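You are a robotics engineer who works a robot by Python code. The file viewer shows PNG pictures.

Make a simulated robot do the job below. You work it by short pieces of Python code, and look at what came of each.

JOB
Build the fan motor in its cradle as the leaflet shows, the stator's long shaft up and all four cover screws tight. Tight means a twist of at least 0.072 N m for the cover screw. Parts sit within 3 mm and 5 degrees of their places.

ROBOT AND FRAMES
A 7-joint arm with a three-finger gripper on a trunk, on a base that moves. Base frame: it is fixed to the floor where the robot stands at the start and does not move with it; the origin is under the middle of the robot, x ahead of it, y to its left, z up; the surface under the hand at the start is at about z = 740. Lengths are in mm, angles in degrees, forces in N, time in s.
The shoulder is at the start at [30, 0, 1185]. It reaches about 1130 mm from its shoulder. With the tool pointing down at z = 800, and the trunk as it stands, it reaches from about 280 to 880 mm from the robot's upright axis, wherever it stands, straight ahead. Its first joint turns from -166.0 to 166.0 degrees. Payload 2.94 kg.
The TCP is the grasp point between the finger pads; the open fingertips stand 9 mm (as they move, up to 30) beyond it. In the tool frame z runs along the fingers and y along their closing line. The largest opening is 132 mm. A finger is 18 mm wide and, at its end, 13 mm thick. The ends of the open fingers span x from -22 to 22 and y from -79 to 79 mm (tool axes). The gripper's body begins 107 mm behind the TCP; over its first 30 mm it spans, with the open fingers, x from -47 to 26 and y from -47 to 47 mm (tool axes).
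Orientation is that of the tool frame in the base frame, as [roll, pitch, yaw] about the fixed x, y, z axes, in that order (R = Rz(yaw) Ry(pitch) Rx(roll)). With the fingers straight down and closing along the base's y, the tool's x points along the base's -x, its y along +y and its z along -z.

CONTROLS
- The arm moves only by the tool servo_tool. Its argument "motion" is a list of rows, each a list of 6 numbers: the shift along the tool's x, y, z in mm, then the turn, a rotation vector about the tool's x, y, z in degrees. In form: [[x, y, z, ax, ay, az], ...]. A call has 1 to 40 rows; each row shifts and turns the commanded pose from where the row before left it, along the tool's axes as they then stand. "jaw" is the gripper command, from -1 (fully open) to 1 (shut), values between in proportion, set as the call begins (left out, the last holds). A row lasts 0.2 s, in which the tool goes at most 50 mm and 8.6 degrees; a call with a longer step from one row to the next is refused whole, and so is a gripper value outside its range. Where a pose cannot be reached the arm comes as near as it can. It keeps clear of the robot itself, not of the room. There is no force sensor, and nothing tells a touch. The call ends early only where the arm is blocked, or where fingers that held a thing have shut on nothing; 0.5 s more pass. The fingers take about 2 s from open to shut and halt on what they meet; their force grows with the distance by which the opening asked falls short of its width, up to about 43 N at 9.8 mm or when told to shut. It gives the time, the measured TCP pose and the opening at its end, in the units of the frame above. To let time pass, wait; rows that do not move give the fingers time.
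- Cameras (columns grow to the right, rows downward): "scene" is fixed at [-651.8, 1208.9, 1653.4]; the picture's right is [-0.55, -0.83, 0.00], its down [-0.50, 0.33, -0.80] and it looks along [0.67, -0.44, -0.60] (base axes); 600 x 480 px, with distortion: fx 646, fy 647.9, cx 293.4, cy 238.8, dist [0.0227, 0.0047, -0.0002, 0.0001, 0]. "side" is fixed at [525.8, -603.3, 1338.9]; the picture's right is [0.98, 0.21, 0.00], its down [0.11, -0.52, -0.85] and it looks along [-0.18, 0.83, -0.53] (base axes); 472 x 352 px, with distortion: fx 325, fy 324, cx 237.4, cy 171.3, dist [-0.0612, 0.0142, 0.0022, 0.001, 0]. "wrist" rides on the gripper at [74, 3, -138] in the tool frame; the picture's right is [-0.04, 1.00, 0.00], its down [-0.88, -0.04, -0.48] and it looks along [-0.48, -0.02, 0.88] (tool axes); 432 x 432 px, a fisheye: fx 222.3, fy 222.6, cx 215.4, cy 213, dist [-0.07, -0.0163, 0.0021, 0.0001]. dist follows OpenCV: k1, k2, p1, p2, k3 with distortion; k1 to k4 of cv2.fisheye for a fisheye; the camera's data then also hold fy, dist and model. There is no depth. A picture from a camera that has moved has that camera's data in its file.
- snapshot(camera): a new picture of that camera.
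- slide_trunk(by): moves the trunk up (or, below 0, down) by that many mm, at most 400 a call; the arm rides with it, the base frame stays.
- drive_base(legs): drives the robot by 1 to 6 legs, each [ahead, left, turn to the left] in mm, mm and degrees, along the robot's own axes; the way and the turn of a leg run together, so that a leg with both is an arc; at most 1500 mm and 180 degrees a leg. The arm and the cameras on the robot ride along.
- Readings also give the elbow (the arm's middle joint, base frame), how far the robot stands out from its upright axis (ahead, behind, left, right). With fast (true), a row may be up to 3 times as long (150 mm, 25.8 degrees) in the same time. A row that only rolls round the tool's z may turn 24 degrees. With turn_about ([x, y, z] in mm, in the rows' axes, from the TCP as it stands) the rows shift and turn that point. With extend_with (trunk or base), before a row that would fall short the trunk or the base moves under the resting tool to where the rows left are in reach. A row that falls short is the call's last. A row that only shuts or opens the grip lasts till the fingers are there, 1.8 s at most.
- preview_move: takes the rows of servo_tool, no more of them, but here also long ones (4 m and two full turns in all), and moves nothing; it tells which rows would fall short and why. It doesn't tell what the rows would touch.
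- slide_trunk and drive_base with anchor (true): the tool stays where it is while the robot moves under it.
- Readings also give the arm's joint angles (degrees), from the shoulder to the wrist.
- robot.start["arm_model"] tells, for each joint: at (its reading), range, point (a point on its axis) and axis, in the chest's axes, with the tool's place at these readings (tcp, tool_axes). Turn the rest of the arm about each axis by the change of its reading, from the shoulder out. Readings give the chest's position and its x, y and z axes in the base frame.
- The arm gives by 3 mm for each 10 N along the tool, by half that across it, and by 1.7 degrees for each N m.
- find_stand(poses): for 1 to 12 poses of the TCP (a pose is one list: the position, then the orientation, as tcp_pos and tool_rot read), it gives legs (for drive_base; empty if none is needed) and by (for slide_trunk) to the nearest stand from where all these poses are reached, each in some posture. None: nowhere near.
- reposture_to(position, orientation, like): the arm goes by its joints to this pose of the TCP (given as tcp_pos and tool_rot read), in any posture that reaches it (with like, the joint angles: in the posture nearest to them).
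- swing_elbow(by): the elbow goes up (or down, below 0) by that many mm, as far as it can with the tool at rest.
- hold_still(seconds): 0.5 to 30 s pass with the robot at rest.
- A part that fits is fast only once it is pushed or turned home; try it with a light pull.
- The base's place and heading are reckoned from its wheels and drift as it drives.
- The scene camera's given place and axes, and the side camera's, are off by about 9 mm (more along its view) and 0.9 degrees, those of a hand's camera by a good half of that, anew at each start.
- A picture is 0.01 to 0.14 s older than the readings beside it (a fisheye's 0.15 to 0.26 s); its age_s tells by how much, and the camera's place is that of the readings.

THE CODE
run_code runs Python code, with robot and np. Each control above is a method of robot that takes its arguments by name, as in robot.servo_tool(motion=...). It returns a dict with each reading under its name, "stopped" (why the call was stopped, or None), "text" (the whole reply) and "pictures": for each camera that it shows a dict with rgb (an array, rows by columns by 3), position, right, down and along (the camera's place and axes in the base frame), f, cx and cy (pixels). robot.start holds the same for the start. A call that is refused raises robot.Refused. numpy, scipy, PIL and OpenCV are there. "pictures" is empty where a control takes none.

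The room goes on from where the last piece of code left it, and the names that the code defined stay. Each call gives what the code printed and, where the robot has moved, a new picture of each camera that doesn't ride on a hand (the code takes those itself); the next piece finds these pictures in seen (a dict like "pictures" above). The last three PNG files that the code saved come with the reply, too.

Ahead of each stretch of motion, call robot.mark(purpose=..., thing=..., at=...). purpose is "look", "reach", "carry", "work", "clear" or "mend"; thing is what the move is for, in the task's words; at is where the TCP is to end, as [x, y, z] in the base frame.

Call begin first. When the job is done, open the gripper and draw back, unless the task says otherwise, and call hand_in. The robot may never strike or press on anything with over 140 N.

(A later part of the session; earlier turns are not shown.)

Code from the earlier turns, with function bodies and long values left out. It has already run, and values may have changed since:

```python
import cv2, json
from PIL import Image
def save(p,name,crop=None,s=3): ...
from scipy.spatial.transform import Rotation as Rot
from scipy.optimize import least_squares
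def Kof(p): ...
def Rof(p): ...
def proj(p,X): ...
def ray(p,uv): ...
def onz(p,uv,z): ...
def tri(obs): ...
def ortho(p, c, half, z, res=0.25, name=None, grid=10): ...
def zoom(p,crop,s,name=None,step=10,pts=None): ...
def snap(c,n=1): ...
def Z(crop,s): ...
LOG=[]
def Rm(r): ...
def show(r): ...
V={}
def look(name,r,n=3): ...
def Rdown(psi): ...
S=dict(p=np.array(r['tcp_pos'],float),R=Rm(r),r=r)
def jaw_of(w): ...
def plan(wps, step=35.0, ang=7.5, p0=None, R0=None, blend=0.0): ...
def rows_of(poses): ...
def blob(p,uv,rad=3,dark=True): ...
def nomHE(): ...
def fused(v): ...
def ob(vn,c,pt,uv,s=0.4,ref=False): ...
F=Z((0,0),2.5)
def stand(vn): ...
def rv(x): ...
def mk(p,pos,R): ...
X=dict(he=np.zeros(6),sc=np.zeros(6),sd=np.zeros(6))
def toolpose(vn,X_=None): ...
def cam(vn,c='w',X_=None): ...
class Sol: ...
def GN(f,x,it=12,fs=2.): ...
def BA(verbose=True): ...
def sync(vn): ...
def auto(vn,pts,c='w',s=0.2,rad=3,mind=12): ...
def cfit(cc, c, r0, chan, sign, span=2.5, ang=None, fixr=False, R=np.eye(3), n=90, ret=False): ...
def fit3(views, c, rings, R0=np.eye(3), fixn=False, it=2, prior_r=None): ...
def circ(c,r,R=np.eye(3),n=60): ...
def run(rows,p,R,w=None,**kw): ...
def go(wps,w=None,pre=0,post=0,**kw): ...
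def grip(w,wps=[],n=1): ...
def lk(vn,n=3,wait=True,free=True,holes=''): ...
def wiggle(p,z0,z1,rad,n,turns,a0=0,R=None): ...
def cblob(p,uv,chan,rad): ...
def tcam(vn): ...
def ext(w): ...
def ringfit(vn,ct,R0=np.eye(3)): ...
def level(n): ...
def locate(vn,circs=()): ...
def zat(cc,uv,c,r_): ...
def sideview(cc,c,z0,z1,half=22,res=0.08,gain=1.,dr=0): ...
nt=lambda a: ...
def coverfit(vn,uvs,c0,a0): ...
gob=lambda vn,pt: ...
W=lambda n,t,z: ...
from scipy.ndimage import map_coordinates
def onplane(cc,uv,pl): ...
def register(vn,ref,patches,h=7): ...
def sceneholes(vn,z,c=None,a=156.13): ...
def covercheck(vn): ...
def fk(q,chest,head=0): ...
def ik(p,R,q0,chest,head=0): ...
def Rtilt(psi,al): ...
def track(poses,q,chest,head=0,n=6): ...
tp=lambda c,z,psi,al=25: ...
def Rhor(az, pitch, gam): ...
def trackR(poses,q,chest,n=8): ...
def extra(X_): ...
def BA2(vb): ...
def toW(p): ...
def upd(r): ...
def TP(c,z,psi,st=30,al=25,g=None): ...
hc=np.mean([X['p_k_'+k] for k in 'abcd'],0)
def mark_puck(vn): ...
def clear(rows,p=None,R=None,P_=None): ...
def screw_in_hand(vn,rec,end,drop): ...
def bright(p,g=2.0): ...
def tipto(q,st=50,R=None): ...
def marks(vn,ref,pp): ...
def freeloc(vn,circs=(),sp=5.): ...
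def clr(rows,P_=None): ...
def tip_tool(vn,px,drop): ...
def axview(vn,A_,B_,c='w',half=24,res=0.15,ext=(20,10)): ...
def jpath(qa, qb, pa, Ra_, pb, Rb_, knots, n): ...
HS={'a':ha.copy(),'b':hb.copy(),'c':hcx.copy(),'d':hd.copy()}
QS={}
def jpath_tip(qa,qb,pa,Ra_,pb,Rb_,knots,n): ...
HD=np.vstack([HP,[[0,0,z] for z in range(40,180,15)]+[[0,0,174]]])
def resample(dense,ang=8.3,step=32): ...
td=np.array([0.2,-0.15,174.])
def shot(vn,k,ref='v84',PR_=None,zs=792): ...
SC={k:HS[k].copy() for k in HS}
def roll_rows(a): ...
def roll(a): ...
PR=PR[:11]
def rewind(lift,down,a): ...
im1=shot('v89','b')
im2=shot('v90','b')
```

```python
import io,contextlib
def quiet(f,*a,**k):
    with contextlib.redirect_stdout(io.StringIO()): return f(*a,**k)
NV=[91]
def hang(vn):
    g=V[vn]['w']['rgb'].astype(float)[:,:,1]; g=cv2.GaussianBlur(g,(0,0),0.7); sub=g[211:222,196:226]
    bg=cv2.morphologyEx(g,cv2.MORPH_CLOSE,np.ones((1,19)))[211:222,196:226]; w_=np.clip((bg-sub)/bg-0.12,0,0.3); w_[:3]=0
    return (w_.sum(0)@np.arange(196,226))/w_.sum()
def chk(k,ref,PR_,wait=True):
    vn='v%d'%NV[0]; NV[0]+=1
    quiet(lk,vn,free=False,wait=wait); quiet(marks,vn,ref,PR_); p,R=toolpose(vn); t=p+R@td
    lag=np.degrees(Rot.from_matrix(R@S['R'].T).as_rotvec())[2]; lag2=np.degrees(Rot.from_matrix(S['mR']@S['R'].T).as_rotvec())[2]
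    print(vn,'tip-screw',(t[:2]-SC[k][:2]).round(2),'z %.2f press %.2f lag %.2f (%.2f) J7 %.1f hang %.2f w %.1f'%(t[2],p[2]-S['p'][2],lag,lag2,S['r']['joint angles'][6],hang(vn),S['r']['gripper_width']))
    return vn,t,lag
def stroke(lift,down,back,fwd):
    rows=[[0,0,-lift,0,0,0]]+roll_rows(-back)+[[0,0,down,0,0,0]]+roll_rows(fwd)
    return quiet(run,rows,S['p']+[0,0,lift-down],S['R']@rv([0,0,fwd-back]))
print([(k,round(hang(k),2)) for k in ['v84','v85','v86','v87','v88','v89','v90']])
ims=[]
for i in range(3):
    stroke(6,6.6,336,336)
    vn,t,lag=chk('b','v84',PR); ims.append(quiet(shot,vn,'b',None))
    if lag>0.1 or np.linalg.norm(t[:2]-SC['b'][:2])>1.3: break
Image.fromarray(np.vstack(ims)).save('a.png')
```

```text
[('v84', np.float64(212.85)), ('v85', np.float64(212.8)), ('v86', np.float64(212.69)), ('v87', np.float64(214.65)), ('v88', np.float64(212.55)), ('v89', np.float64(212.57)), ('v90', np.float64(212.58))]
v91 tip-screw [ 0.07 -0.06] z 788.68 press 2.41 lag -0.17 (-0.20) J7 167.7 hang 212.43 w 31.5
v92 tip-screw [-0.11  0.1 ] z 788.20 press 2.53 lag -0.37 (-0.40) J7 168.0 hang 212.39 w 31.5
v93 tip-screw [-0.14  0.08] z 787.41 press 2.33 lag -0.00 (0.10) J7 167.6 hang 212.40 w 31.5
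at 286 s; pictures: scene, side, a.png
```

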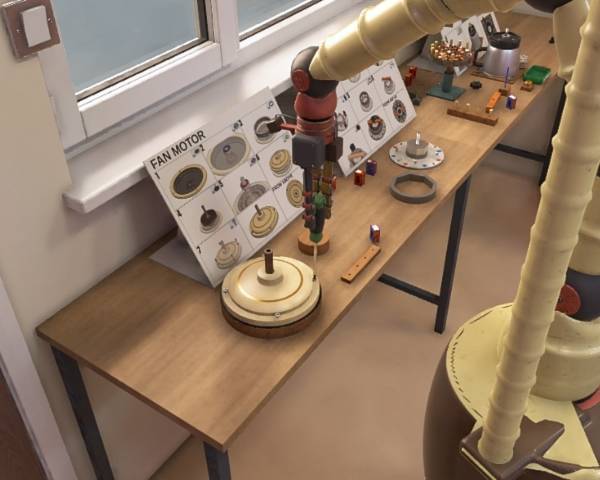

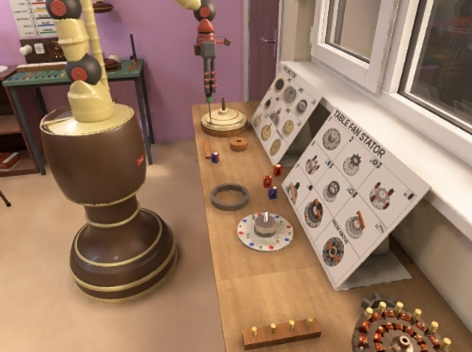

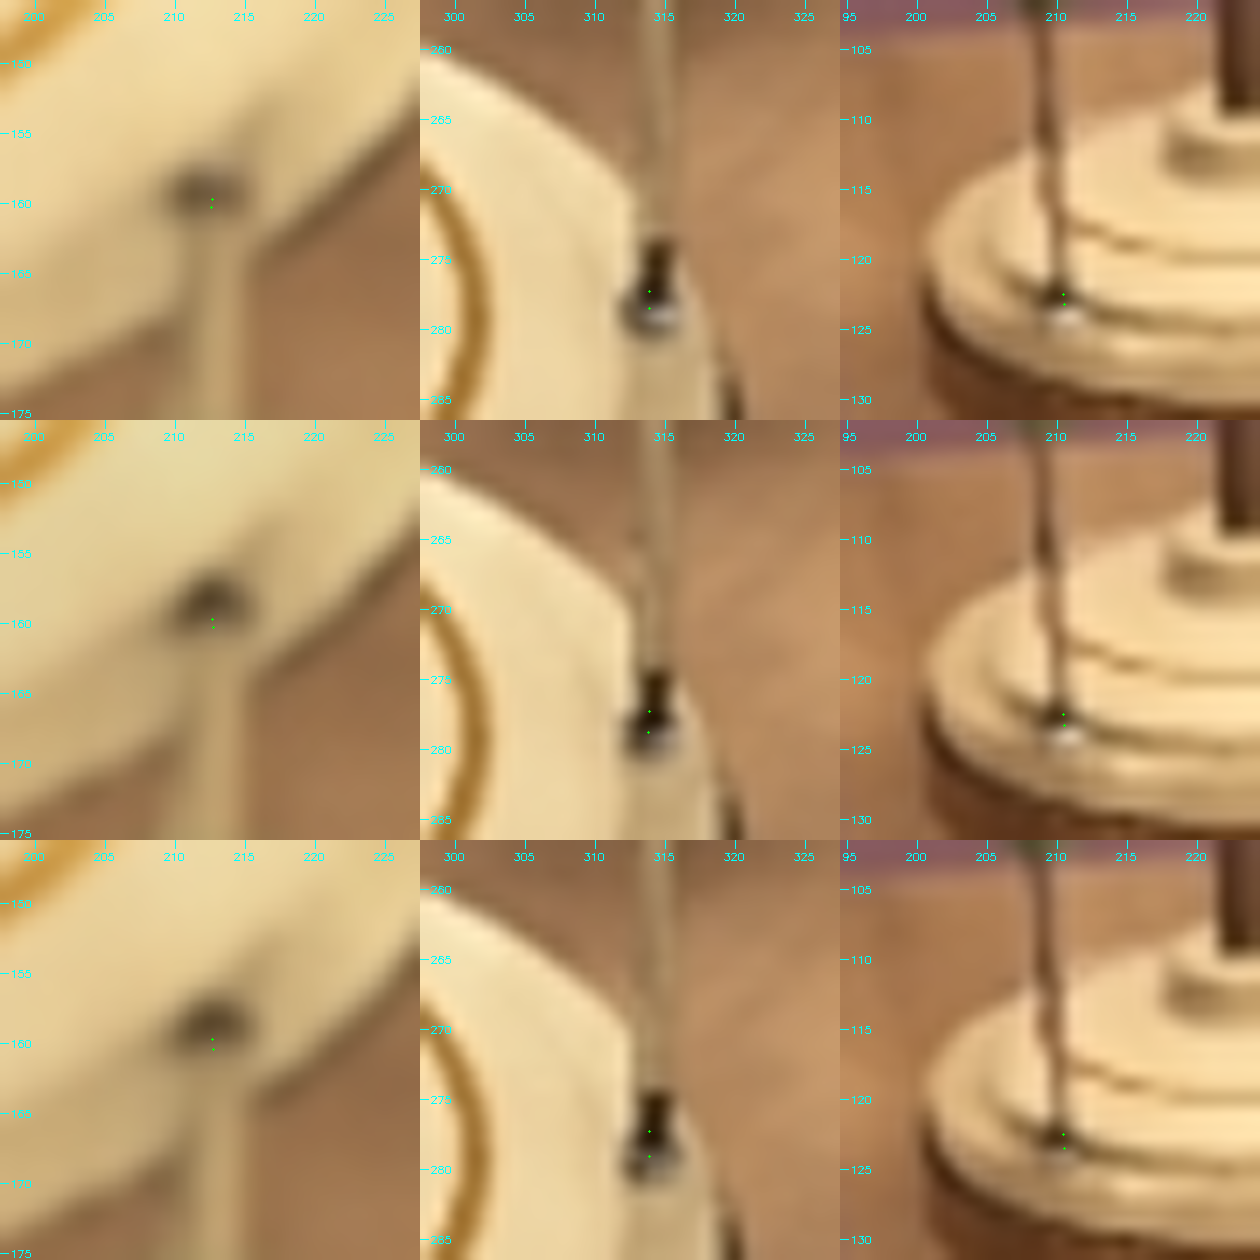

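```python
def patchset(ref,pp,h=7):
    c0=cam(ref); G0=c0['rgb'].astype(float).mean(2); o=[]
    for a,pl in pp:
        u,v_=F(*a); us,vs_=np.meshgrid(np.arange(-h,h+1)+int(u),np.arange(-h,h+1)+int(v_)); g=G0[vs_,us].ravel()
        o.append((onplane(c0,np.c_[us.ravel(),vs_.ravel()],pl),(g-g.mean())/g.std()))
    return o
def reg2(vn,PS):
    cc=cam(vn); G1=V[vn]['w']['rgb'].astype(float).mean(2); use=[]
    for P_,I_ in PS:
        uv=proj(cc,P_); u,v_=uv.T
        bad=(np.hypot(u-215.4,v_-213)>208)|(v_>322)|(v_<2)|(u<2)|(u>429)|((v_>155)&(abs(u-214)<8))|((v_>172)&(abs(u-216)<42+(v_-172)*0.48))
        if not bad.any(): use.append((P_,I_))
    Ps=np.array([a for a,b in use]); Is=np.array([b for a,b in use])
    def f(d):
        X_=dict(X); X_['d_'+vn]=d; uv=proj(cam(vn,'w',X_),Ps.reshape(-1,3)); a=map_coordinates(G1,[uv[:,1],uv[:,0]],order=3).reshape(Is.shape)
        a=(a-a.mean(1,keepdims=True))/a.std(1,keepdims=True); return np.r_[(a-Is).ravel()/0.6,d/[.6,.6,.6,.08,.08,.08]]
    s=GN(f,np.zeros(6),fs=1.); X['d_'+vn]=s.x; return len(use),np.sqrt((s.fun[:-6].reshape(Is.shape)**2).mean(1))*0.6
PS=patchset('v84',PR+[((716,366),751),((798,345),751),((578,30),'L'),((760,43),'L'),((335,150),'L'),((268,335),784),((420,480),784),((566,320),780),((420,186),782)])+patchset('v87',[((308,660),'L'),((237,740),'L'),((133,615),'L'),((97,492),'L'),((168,436),'L'),((133,275),'L'),((153,197),'L')])
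HREF={}
def hslip(vn,ref='v88'):
    # shift of the hang hole in the picture (px), by normalised matching
    def nrm(k):
        g=V[k]['w']['rgb'].astype(float)[:,:,1]; return np.log(g+8)
    A_=nrm(ref); B_=nrm(vn); us,vs_=np.meshgrid(np.arange(203,219),np.arange(214,221)); a=A_[vs_,us]; a=a-a.mean(1,keepdims=True); a/=np.linalg.norm(a); best=[]
    for du in np.arange(-14,14,0.1):
        b=map_coordinates(B_,[vs_,us+du],order=1); b=b-b.mean(1,keepdims=True); best.append(((a*b).sum()/np.linalg.norm(b),du))
    return max(best)[::-1]
TL=[]
def chk(k,wait=True):
    vn='v%d'%NV[0]; NV[0]+=1
    quiet(lk,vn,free=False,wait=wait); n_,rm=reg2(vn,PS); p,R=toolpose(vn); t=p+R@td
    lag=np.degrees(Rot.from_matrix(R@S['R'].T).as_rotvec())[2]; lag2=np.degrees(Rot.from_matrix(S['mR']@S['R'].T).as_rotvec())[2]; hs=hslip(vn)
    print(vn,'tip-screw',(t[:2]-SC[k][:2]).round(2),'z %.2f press %.2f lag %.2f (%.2f) J7 %.1f slip %.1f (%.2f) w %.1f n %d rms %.2f'%(t[2],p[2]-S['p'][2],lag,lag2,S['r']['joint angles'][6],hs[0],hs[1],S['r']['gripper_width'],n_,np.median(rm)))
    TL.append((k,vn,t,lag,hs[0])); return vn,t,lag,hs[0]
for k in ['v85','v86','v87','v88','v89','v90','v91','v92','v93']:
    n_,rm=reg2(k,PS); p,R=toolpose(k); print(k,n_,p+R@td,np.round(hslip(k),2),np.degrees(Rot.from_matrix(R@V[k]['cR'].T).as_rotvec())[2].round(2))
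stroke(5.6,7.8,336,120); vn,t,lag,sl=chk('b'); ims=[quiet(shot,vn,'b',None)]
for a in (72,72,72):
    if lag>0.3 or abs(sl)>0.8: break
    quiet(roll,a); vn,t,lag,sl=chk('b'); ims.append(quiet(shot,vn,'b',None))
Image.fromarray(np.vstack(ims[-3:])).save('a.png'); save(V[vn]['w'],'b.png',s=2.5)
```

```text
v85 18 [164.73 621.97 793.21] [-0.6   0.94] -0.21
v86 18 [164.75 621.61 791.55] [-0.7   0.94] -0.26
v87 16 [164.72 621.07 791.91] [-1.2   0.76] -0.21
v88 18 [164.65 621.72 789.92] [-0.  1.] -0.18
v89 17 [164.77 621.62 790.98] [-0.6   0.95] -0.04
v90 18 [164.7  621.95 789.27] [-0.  1.] -0.17
v91 18 [164.62 621.69 788.61] [0.1 1. ] -0.21
v92 18 [164.44 621.88 787.99] [-0.    0.99] -0.42
v93 18 [164.45 621.73 787.48] [-0.    0.99] -0.01
v94 tip-screw [ 0.16 -0.31] z 788.39 press 5.50 lag -0.28 (-0.20) J7 -47.8 slip -2.5 (0.75) w 31.5 n 14 rms 0.17
at 291 s; pictures: scene, side, a.png, b.png
```

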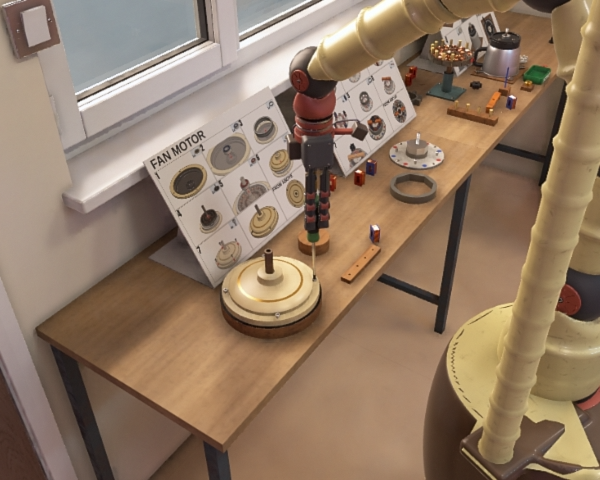

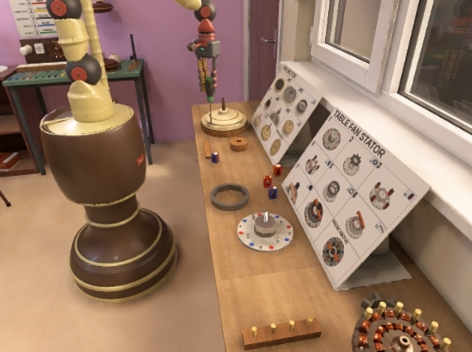

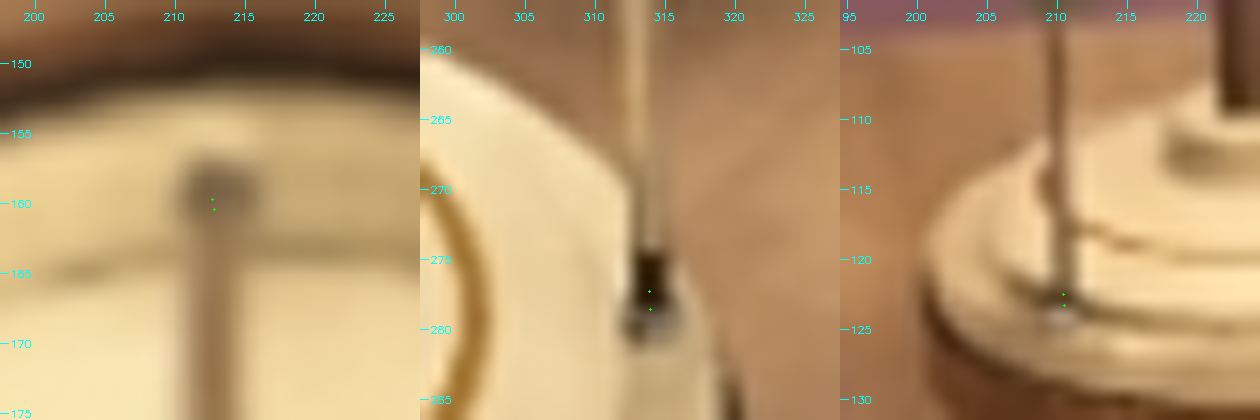

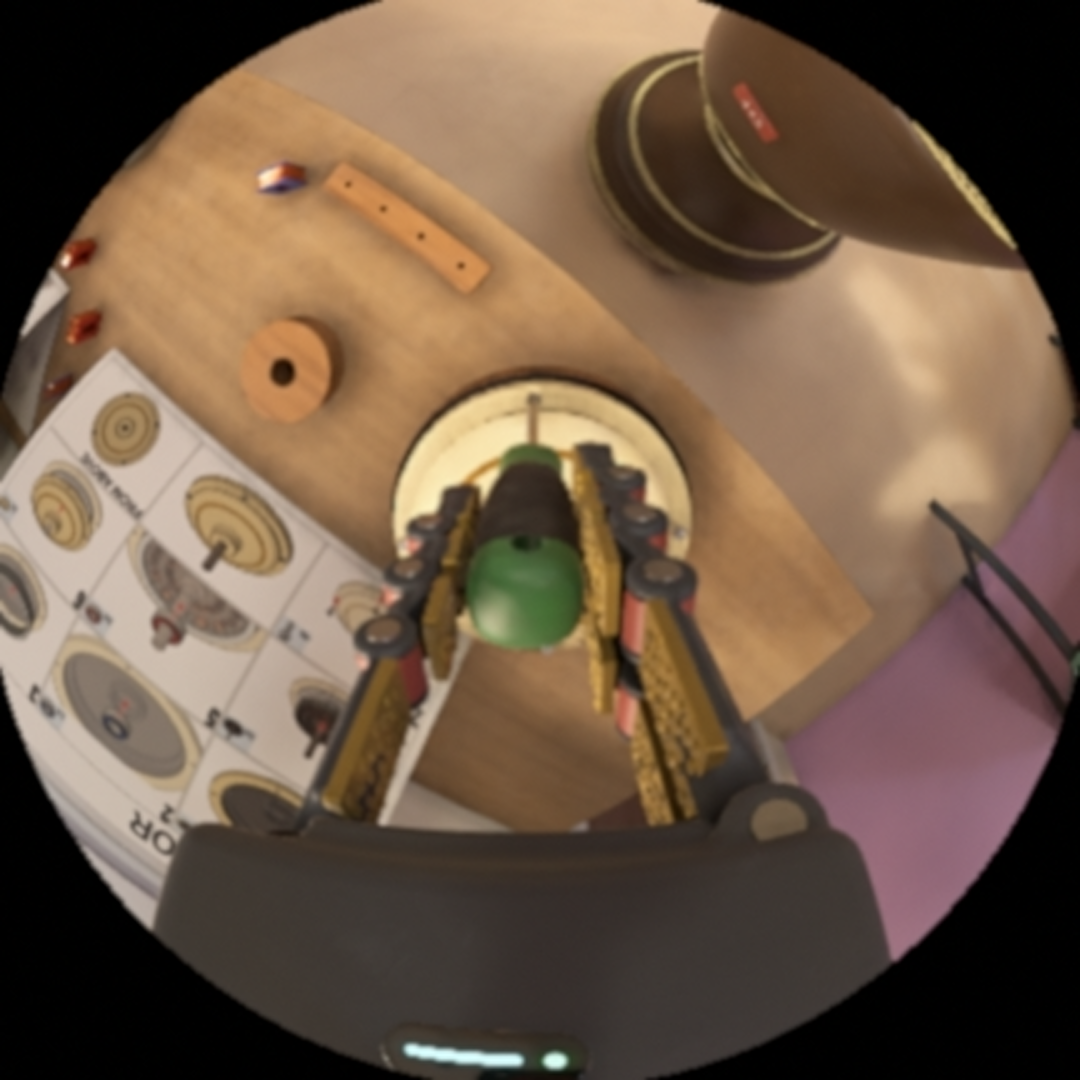

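```python
def hz(vn):
    im=zoom(V[vn]['w'],(180,206,242,230),10).astype(float); return np.clip(255*(im/200)**0.7,0,255).astype(np.uint8)
Image.fromarray(np.vstack([np.hstack([hz(a),hz(b)]) for a,b in [('v85','v86'),('v87','v94'),('v88','v93')]])).save('a.png')
print([ (round(l['t'],1),l['tcp_pos'][2]) for l in LOG[-20:]])
def scz(vn,ref='v85',c='sc'):
    # shift of the wrist housing in a fixed camera
    p,R=toolpose(ref); P_=p+[0,0,275]; u=proj(cam(ref,c),[P_])[0]; h=(20,16) if c=='sc' else (10,8)
    us,vs_=np.meshgrid(np.arange(-h[0],h[0]+1)+int(u[0]),np.arange(-h[0],h[1]+1)+int(u[1])); A_=V[ref][c]['rgb'].astype(float).mean(2)[vs_,us]; B_=V[vn][c]['rgb'].astype(float).mean(2); A_=(A_-A_.mean())/A_.std()
    def f(d):
        b=map_coordinates(B_,[vs_+d[1],us+d[0]],order=3); return ((b-b.mean())/b.std()-A_).ravel()
    s=least_squares(f,[0.01,1.0],diff_step=None); k=(proj(cam(ref,c),[P_+[0,0,1]])[0]-u)
    return s.x.round(2),round(s.x[1]/k[1],2)
for k in ['v86','v87','v88','v89','v90','v91','v92','v93','v94']: print(k,scz(k))
```

```text
[(250.7, 967.5), (251.2, 967.4), (251.9, 965.7), (252.4, 965.7), (253.5, 964.7), (254.0, 964.7), (256.5, 964.2), (257.0, 964.2), (260.5, 965.4), (261.0, 964.6), (264.3, 963.0), (264.8, 963.8), (271.4, 963.9), (271.9, 963.9), (278.5, 962.9), (279.0, 962.9), (285.4, 962.1), (285.9, 962.1), (290.7, 960.5), (291.2, 960.5)]
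v86 (array([-0.65,  1.11]), np.float64(-1.85))
v87 (array([-0.46,  1.64]), np.float64(-2.73))
v88 (array([0.28, 1.54]), np.float64(-2.56))
v89 (array([-1.02,  1.12]), np.float64(-1.87))
v90 (array([0.21, 2.35]), np.float64(-3.93))
v91 (array([-0.02,  2.26]), np.float64(-3.77))
v92 (array([-0.41,  2.75]), np.float64(-4.59))
v93 (array([0.29, 3.26]), np.float64(-5.44))
v94 (array([-1.29,  3.42]), np.float64(-5.7))
at 291 s; pictures: a.png
```

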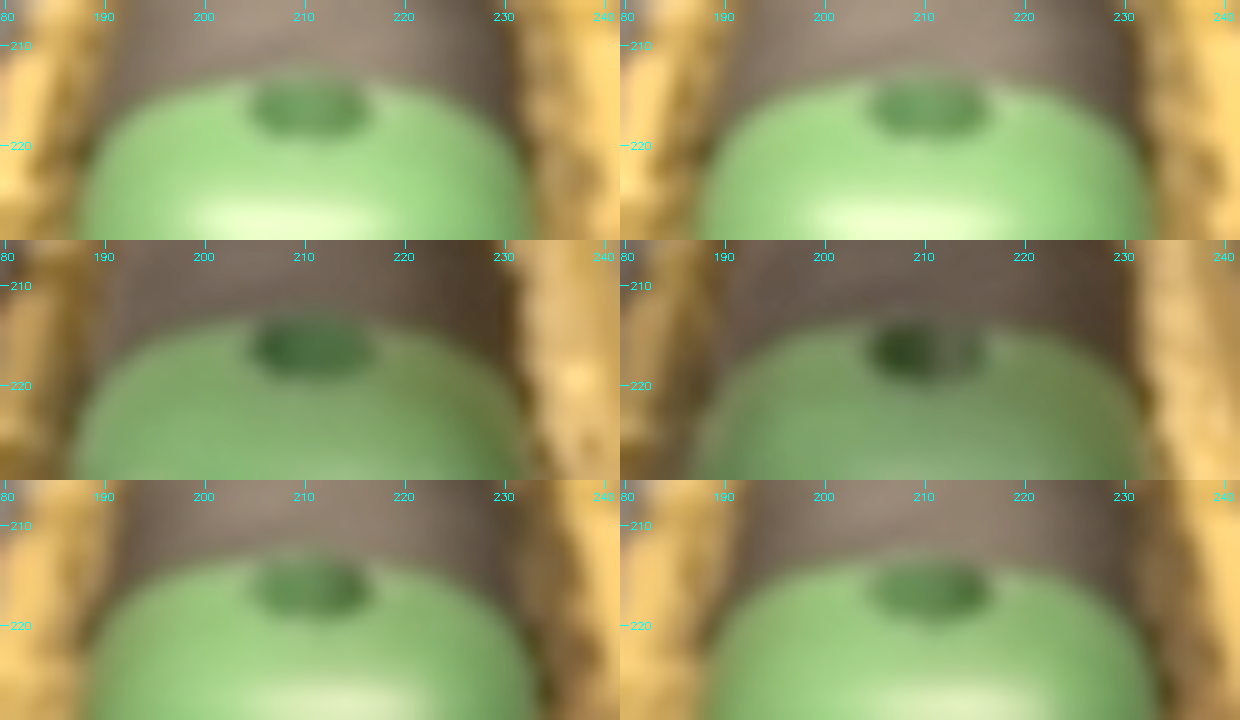

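```python
def hz(vn):
    im=zoom(V[vn]['w'],(189,204,231,234),10).astype(float); return np.clip(255*(im/200)**0.7,0,255).astype(np.uint8)
def sheet(vns,k):
    o=[]
    for vn in vns:
        a=cv2.resize(quiet(shot,vn,k,None,None,788),(900,300),interpolation=cv2.INTER_AREA); o.append(np.hstack([a,hz(vn)]))
    Image.fromarray(np.vstack(o)).save('a.png')
vns=[]
for a in (72,72,72):
    quiet(roll,a); vn,t,lag,sl=chk('b'); vns.append(vn); print('   read z',S['r']['tcp_pos'][2],scz(vn))
    if lag>0.3 or abs(sl)>3.5: break
sheet(vns,'b')
```

```text
v95 tip-screw [ 0.14 -1.01] z 786.94 press 4.07 lag 0.23 (0.20) J7 23.7 slip -0.5 (0.98) w 31.5 n 13 rms 0.31
   read z 960.6 (array([-1.44,  3.3 ]), np.float64(-5.51))
v96 tip-screw [-0.52 -0.58] z 787.02 press 4.14 lag -0.11 (-0.20) J7 95.8 slip -0.9 (0.93) w 31.5 n 20 rms 0.22
   read z 961.3 (array([-1.12,  3.19]), np.float64(-5.32))
v97 tip-screw [-0.31  0.13] z 786.71 press 3.84 lag -0.23 (-0.20) J7 167.6 slip -0.2 (0.98) w 31.5 n 18 rms 0.17
   read z 961.1 (array([-0.7 ,  3.24]), np.float64(-5.41))
at 296 s; pictures: scene, side, a.png
```

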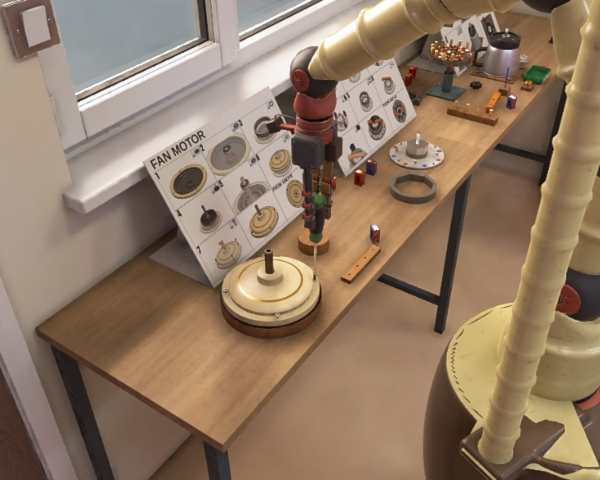

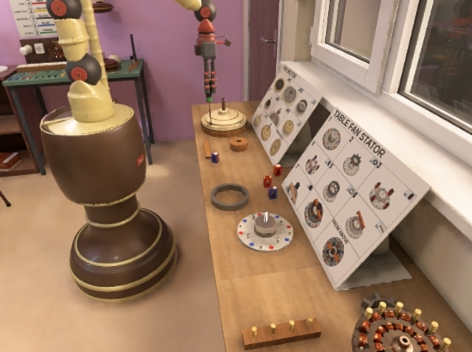

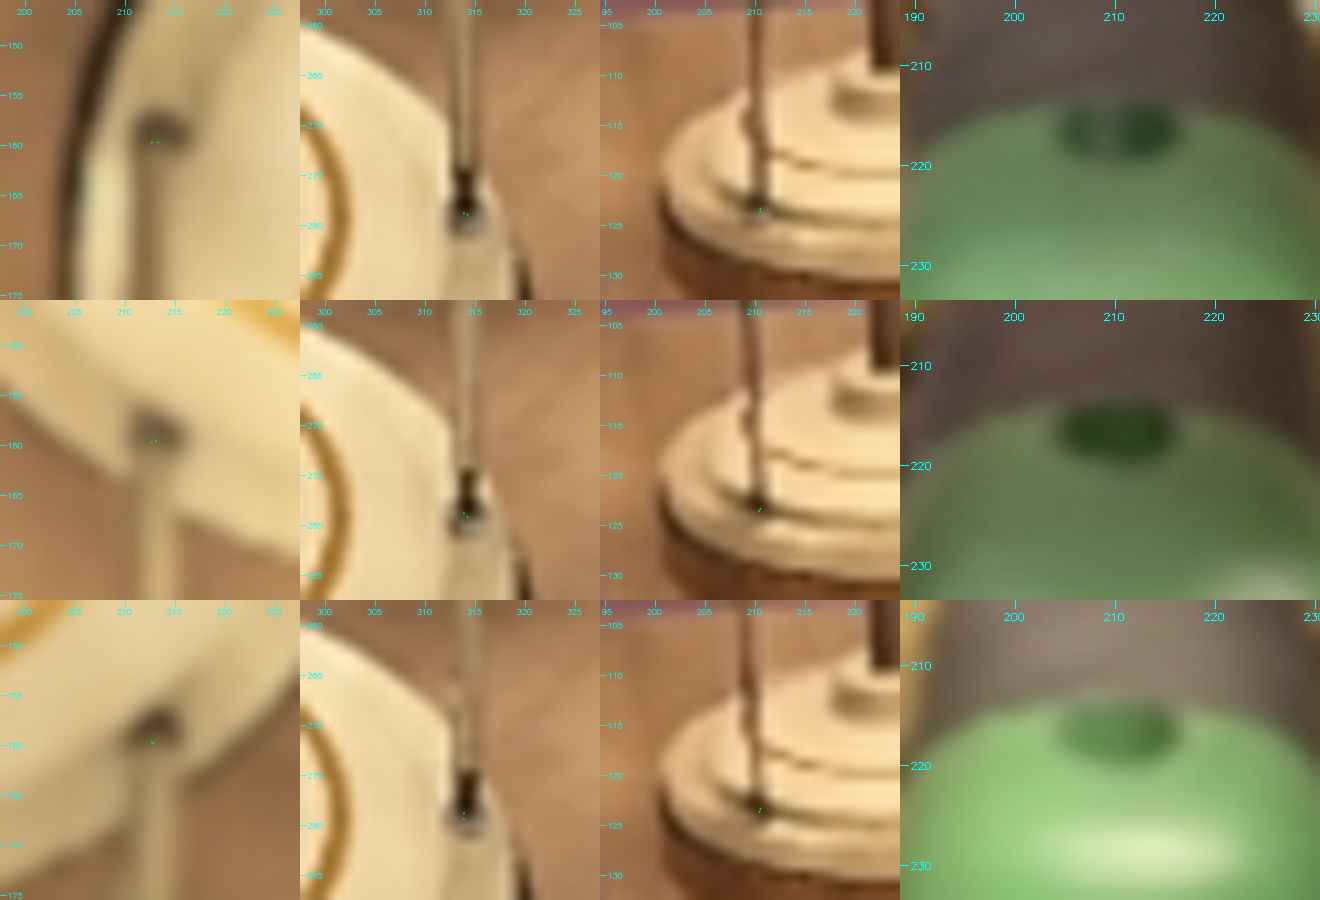

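```python
stroke(7.0,7.7,336,120); vn,t,lag,sl=chk('b'); vns=[vn]; print('   read z',S['r']['tcp_pos'][2],scz(vn))
for a in (72,72,72):
    if lag>0.45 or abs(sl)>3.5: break
    quiet(roll,a); vn,t,lag,sl=chk('b'); vns.append(vn); print('   read z',S['r']['tcp_pos'][2],scz(vn))
sheet(vns,'b')
```

```text
v98 tip-screw [-1.36  1.12] z 790.60 press 8.41 lag 0.25 (0.40) J7 -49.0 slip -1.7 (0.79) w 31.5 n 14 rms 0.17
   read z 964.1 (array([-2.31,  1.24]), np.float64(-2.07))
v99 tip-screw [ 2.27 -0.78] z 787.15 press 4.98 lag -0.04 (-0.00) J7 24.3 slip -0.5 (0.89) w 31.5 n 13 rms 0.31
   read z 961.7 (array([-1.08,  3.66]), np.float64(-6.1))
v100 tip-screw [ 0.2  -2.39] z 786.22 press 4.03 lag 0.26 (0.10) J7 96.3 slip -1.6 (0.84) w 31.5 n 20 rms 0.22
   read z 959.2 (array([-1.49,  4.56]), np.float64(-7.61))
v101 tip-screw [-0.8  -1.45] z 785.95 press 3.77 lag 1.14 (1.00) J7 166.9 slip -1.1 (0.79) w 31.5 n 18 rms 0.18
   read z 959.1 (array([-1.23,  3.98]), np.float64(-6.64))
at 306 s; pictures: scene, side, a.png
```

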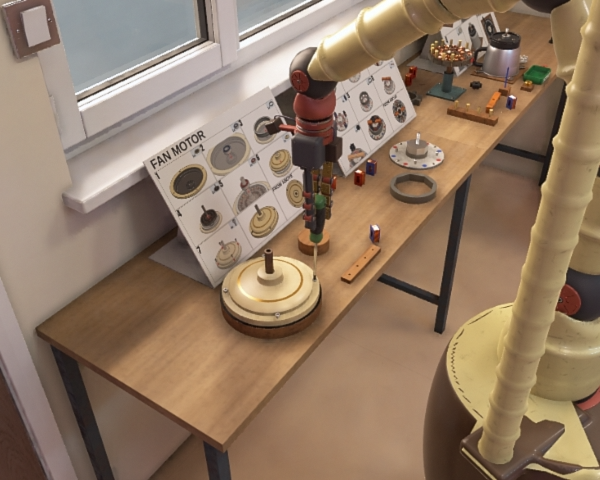

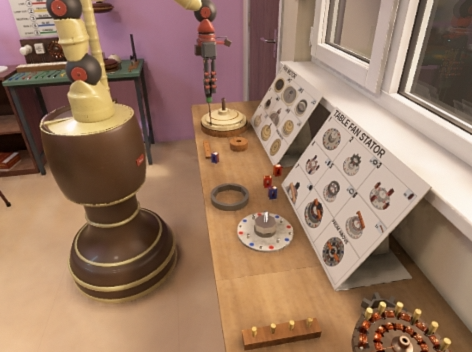

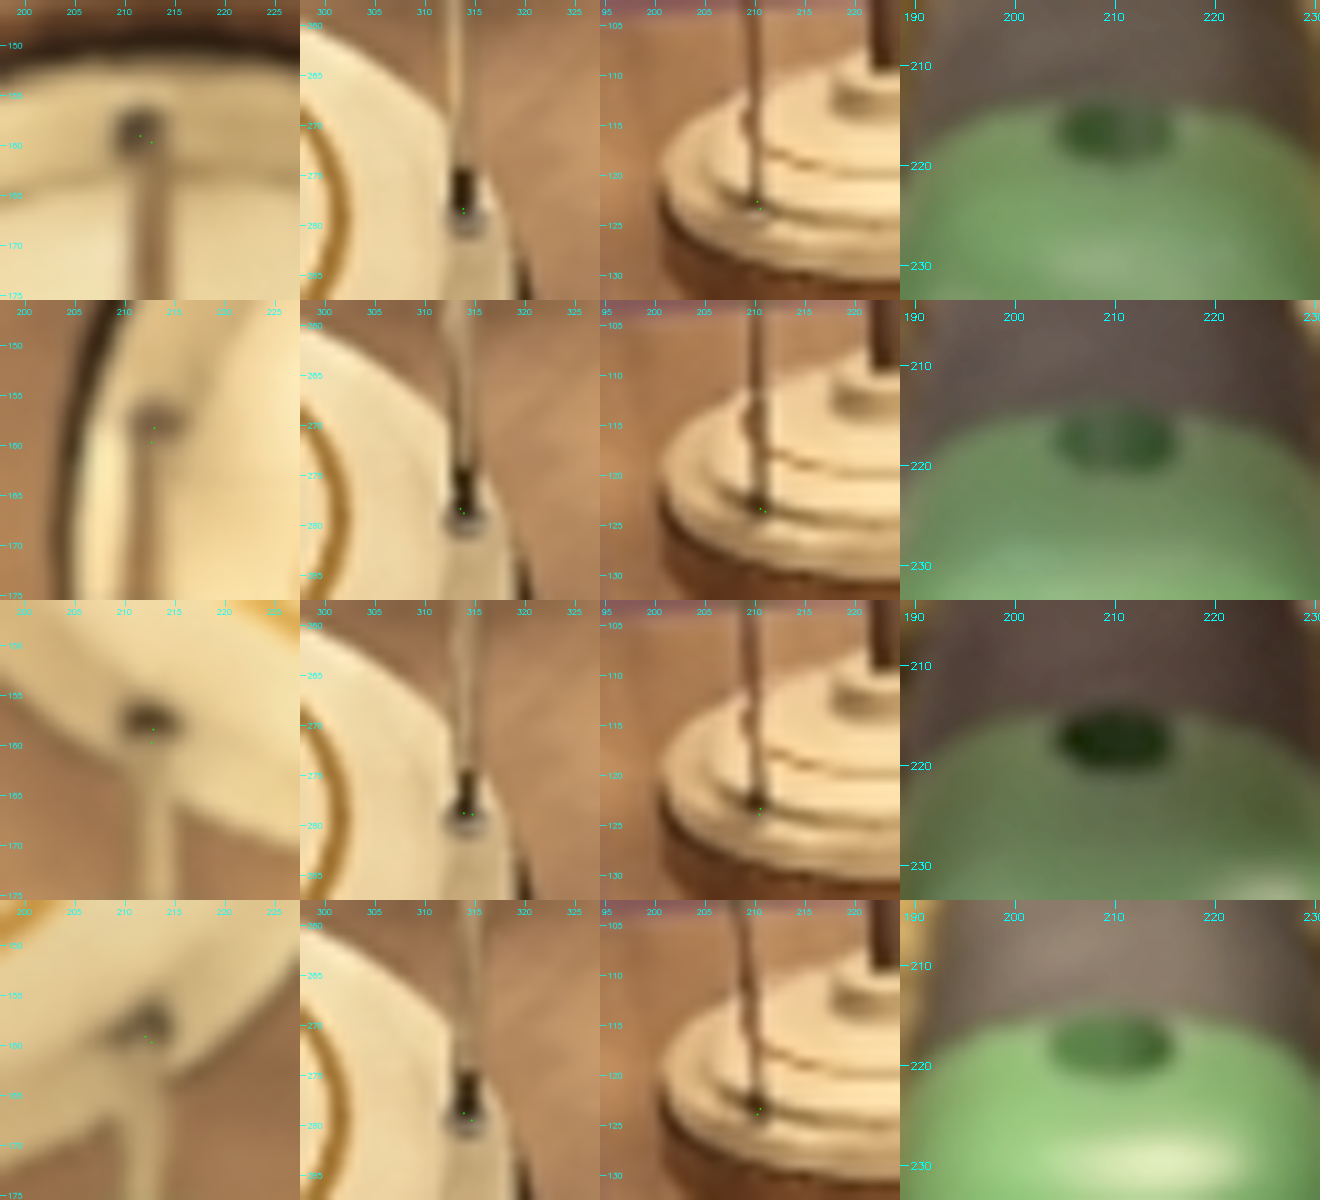

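```python
robot.mark(purpose='carry',thing='screwdriver',at=[float(x) for x in HS['d']+[0,0,180]])
go([(S['p']+[0,0,7],None),(S['p']+[0,0,24],None)])
vn,t,lag,sl=chk('b')
a=np.hstack([zoom(V[k]['w'],(200,150,226,182),20,step=5,pts=proj(tcam(k),[td,[-1,0,120],[-0.2,0,160]])) for k in ('v84',vn)])
Image.fromarray(a).save('a.png')
o=[]
for k in ('v84',vn):
    p,R=toolpose(k); u2=proj(cam(k,'sc'),[HS['b'],HS['b']+[0,0,3.4],HS['b']+[0,0,8],p+R@td]); o.append(zoom(V[k]['sc'],(302,260,326,288),22,step=5,pts=u2))
Image.fromarray(np.hstack(o)).save('b.png')
Image.fromarray(np.hstack([zoom(V[k]['w'],(180,150,242,265),8) for k in ('v84','v97',vn)])).save('c.png')
```

```text
t 307.3 pos [161.2, 626.0, 977.8] rot [179.7, -0.1, 29.1] w 31.5 q [-17.2, -5.0, 27.7, 102.5, -0.3, 54.5, 168.4] stopped None
 rows 2 err [-0.31  2.18 -2.37] rot err [-0.21 -0.23 -0.4 ]
v102 tip-screw [ 0.42 -0.24] z 803.81 press -2.37 lag -0.37 (-0.40) J7 168.4 slip -0.9 (0.81) w 31.5 n 20 rms 0.19
at 308 s; pictures: scene, side, a.png, b.png, c.png
```

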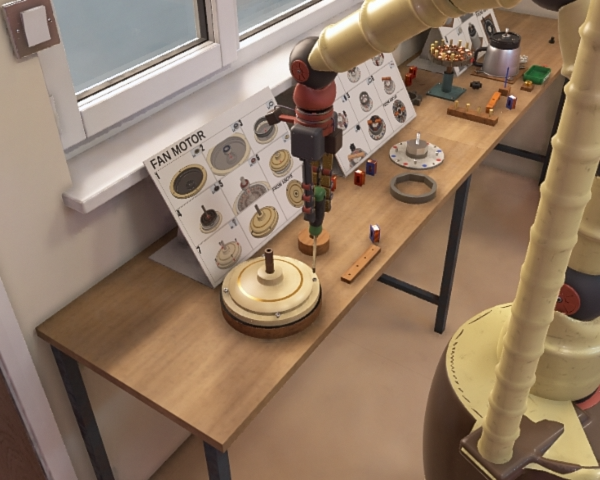

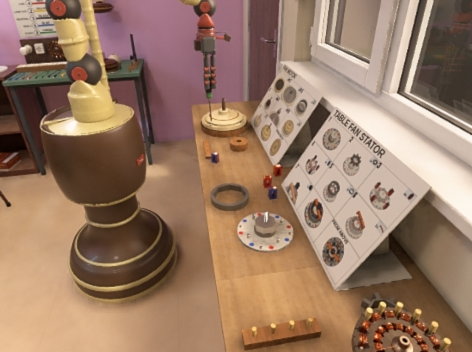

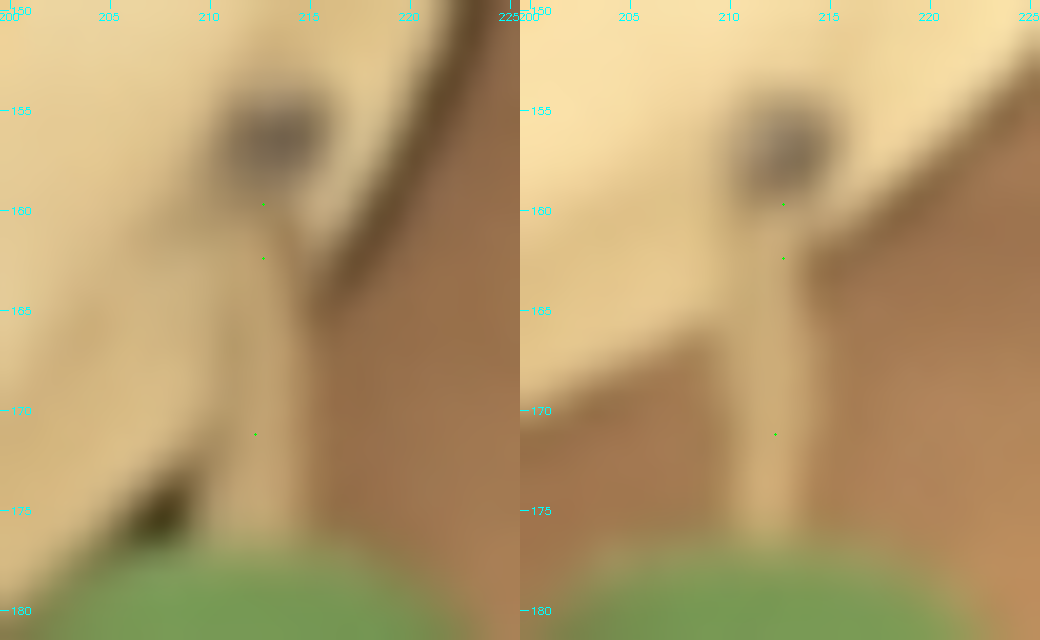

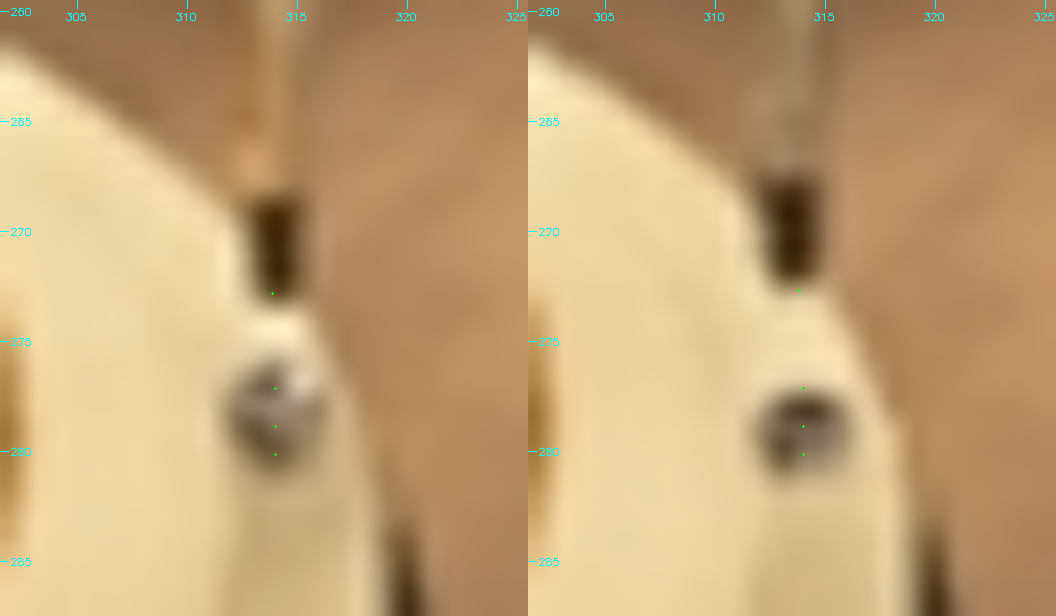

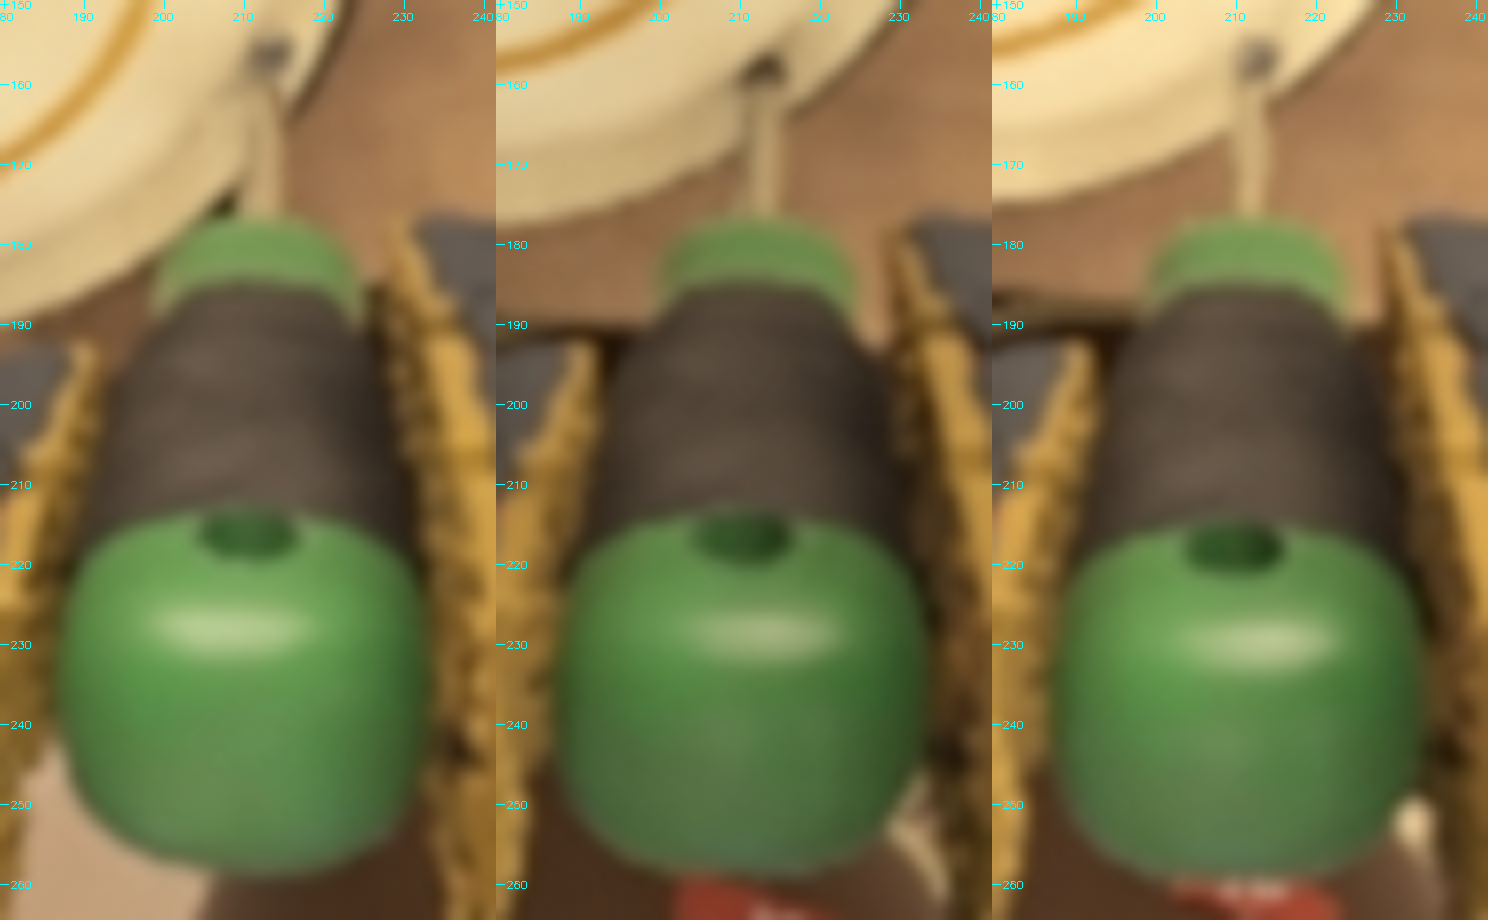

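```python
td=np.array([1.6,-0.8,172.6]); tm=np.array([0.9,-0.45,172.6])
def psi_of(R): return np.degrees(np.arctan2(R[1,0],R[0,0]))
def travel(k0,k1,sweep,ztip=803.,zmid=822.):
    psa=psi_of(S['R']); j7=S['r']['joint angles'][6]
    psb=180+QS[k1][6]+167.5
    nominal=180+QS[k0][6]-j7; psa+=360*np.round((nominal-psa)/360)
    n=int(max(np.ceil(abs(psb-psa)/24),np.ceil(abs(np.radians(sweep))*88/22)))
    pa=S['p'].copy(); Rb_=Rdown(psb); pb=np.r_[SC[k1][:2],ztip+6]-Rb_@tm
    a0=np.arctan2(*(pa[:2]-hc[:2])[::-1]); a1=np.arctan2(*(pb[:2]-hc[:2])[::-1]); a1+=2*np.pi*np.round((a0+np.radians(sweep)-a1)/(2*np.pi))
    r0=np.linalg.norm(pa[:2]-hc[:2]); r1=np.linalg.norm(pb[:2]-hc[:2]); dip=35 if abs(sweep)>120 else 20
    poses=[]
    for s in np.linspace(0,1,n+1):
        e=0.5*s+0.5*(3*s*s-2*s**3); a=a0+(a1-a0)*e; r_=r0+(r1-r0)*e-dip*np.sin(np.pi*e)
        z=pa[2]+(pb[2]-pa[2])*s; z+=(zmid+tm[2]-0.5*(pa[2]+pb[2]))*np.sin(np.pi*s)
        poses.append((np.array([hc[0]+r_*np.cos(a),hc[1]+r_*np.sin(a),z]),Rdown(psa+(psb-psa)*s)))
    poses[0]=(pa,S['R']); poses.append((pb-[0,0,6],Rb_))
    rows=rows_of(poses); m,l=clr(rows,HD); print(len(rows),'psi',psa,psb,'clear',m,l)
    assert m>20 and l>20
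    return run(rows,poses[-1][0],Rb_,fast=True)
print(Rot.from_matrix(S['R']).as_euler('xyz',degrees=True))
travel('b','d',180,zmid=830.)
vn,t,lag,sl=chk('d')
Image.fromarray(shot(vn,'d',None)).save('a.png'); save(V[vn]['w'],'b.png',s=2.5)
```

```text
[180.    0.   29.5]
16 psi 29.499999999999957 377.7352379579107 clear 46.70314545632611 81.86439991814183
t 312.2 pos [232.4, 791.8, 974.1] rot [179.7, -0.1, 17.4] w 31.5 q [-30.3, 13.4, 23.3, 82.5, -0.3, 60.6, -166.7] stopped None
 rows 16 err [-1.15  2.09 -1.5 ] rot err [-0.26 -0.19 -0.34]
v103 tip-screw [-0.05  2.51] z 802.52 press -0.47 lag -0.58 (-0.34) J7 -166.8 slip -1.4 (0.80) w 31.5 n 19 rms 0.34
tip [239.11 789.07 802.52] minus screw [-0.05  2.51 10.52]
at 313 s; pictures: scene, side, a.png, b.png
```

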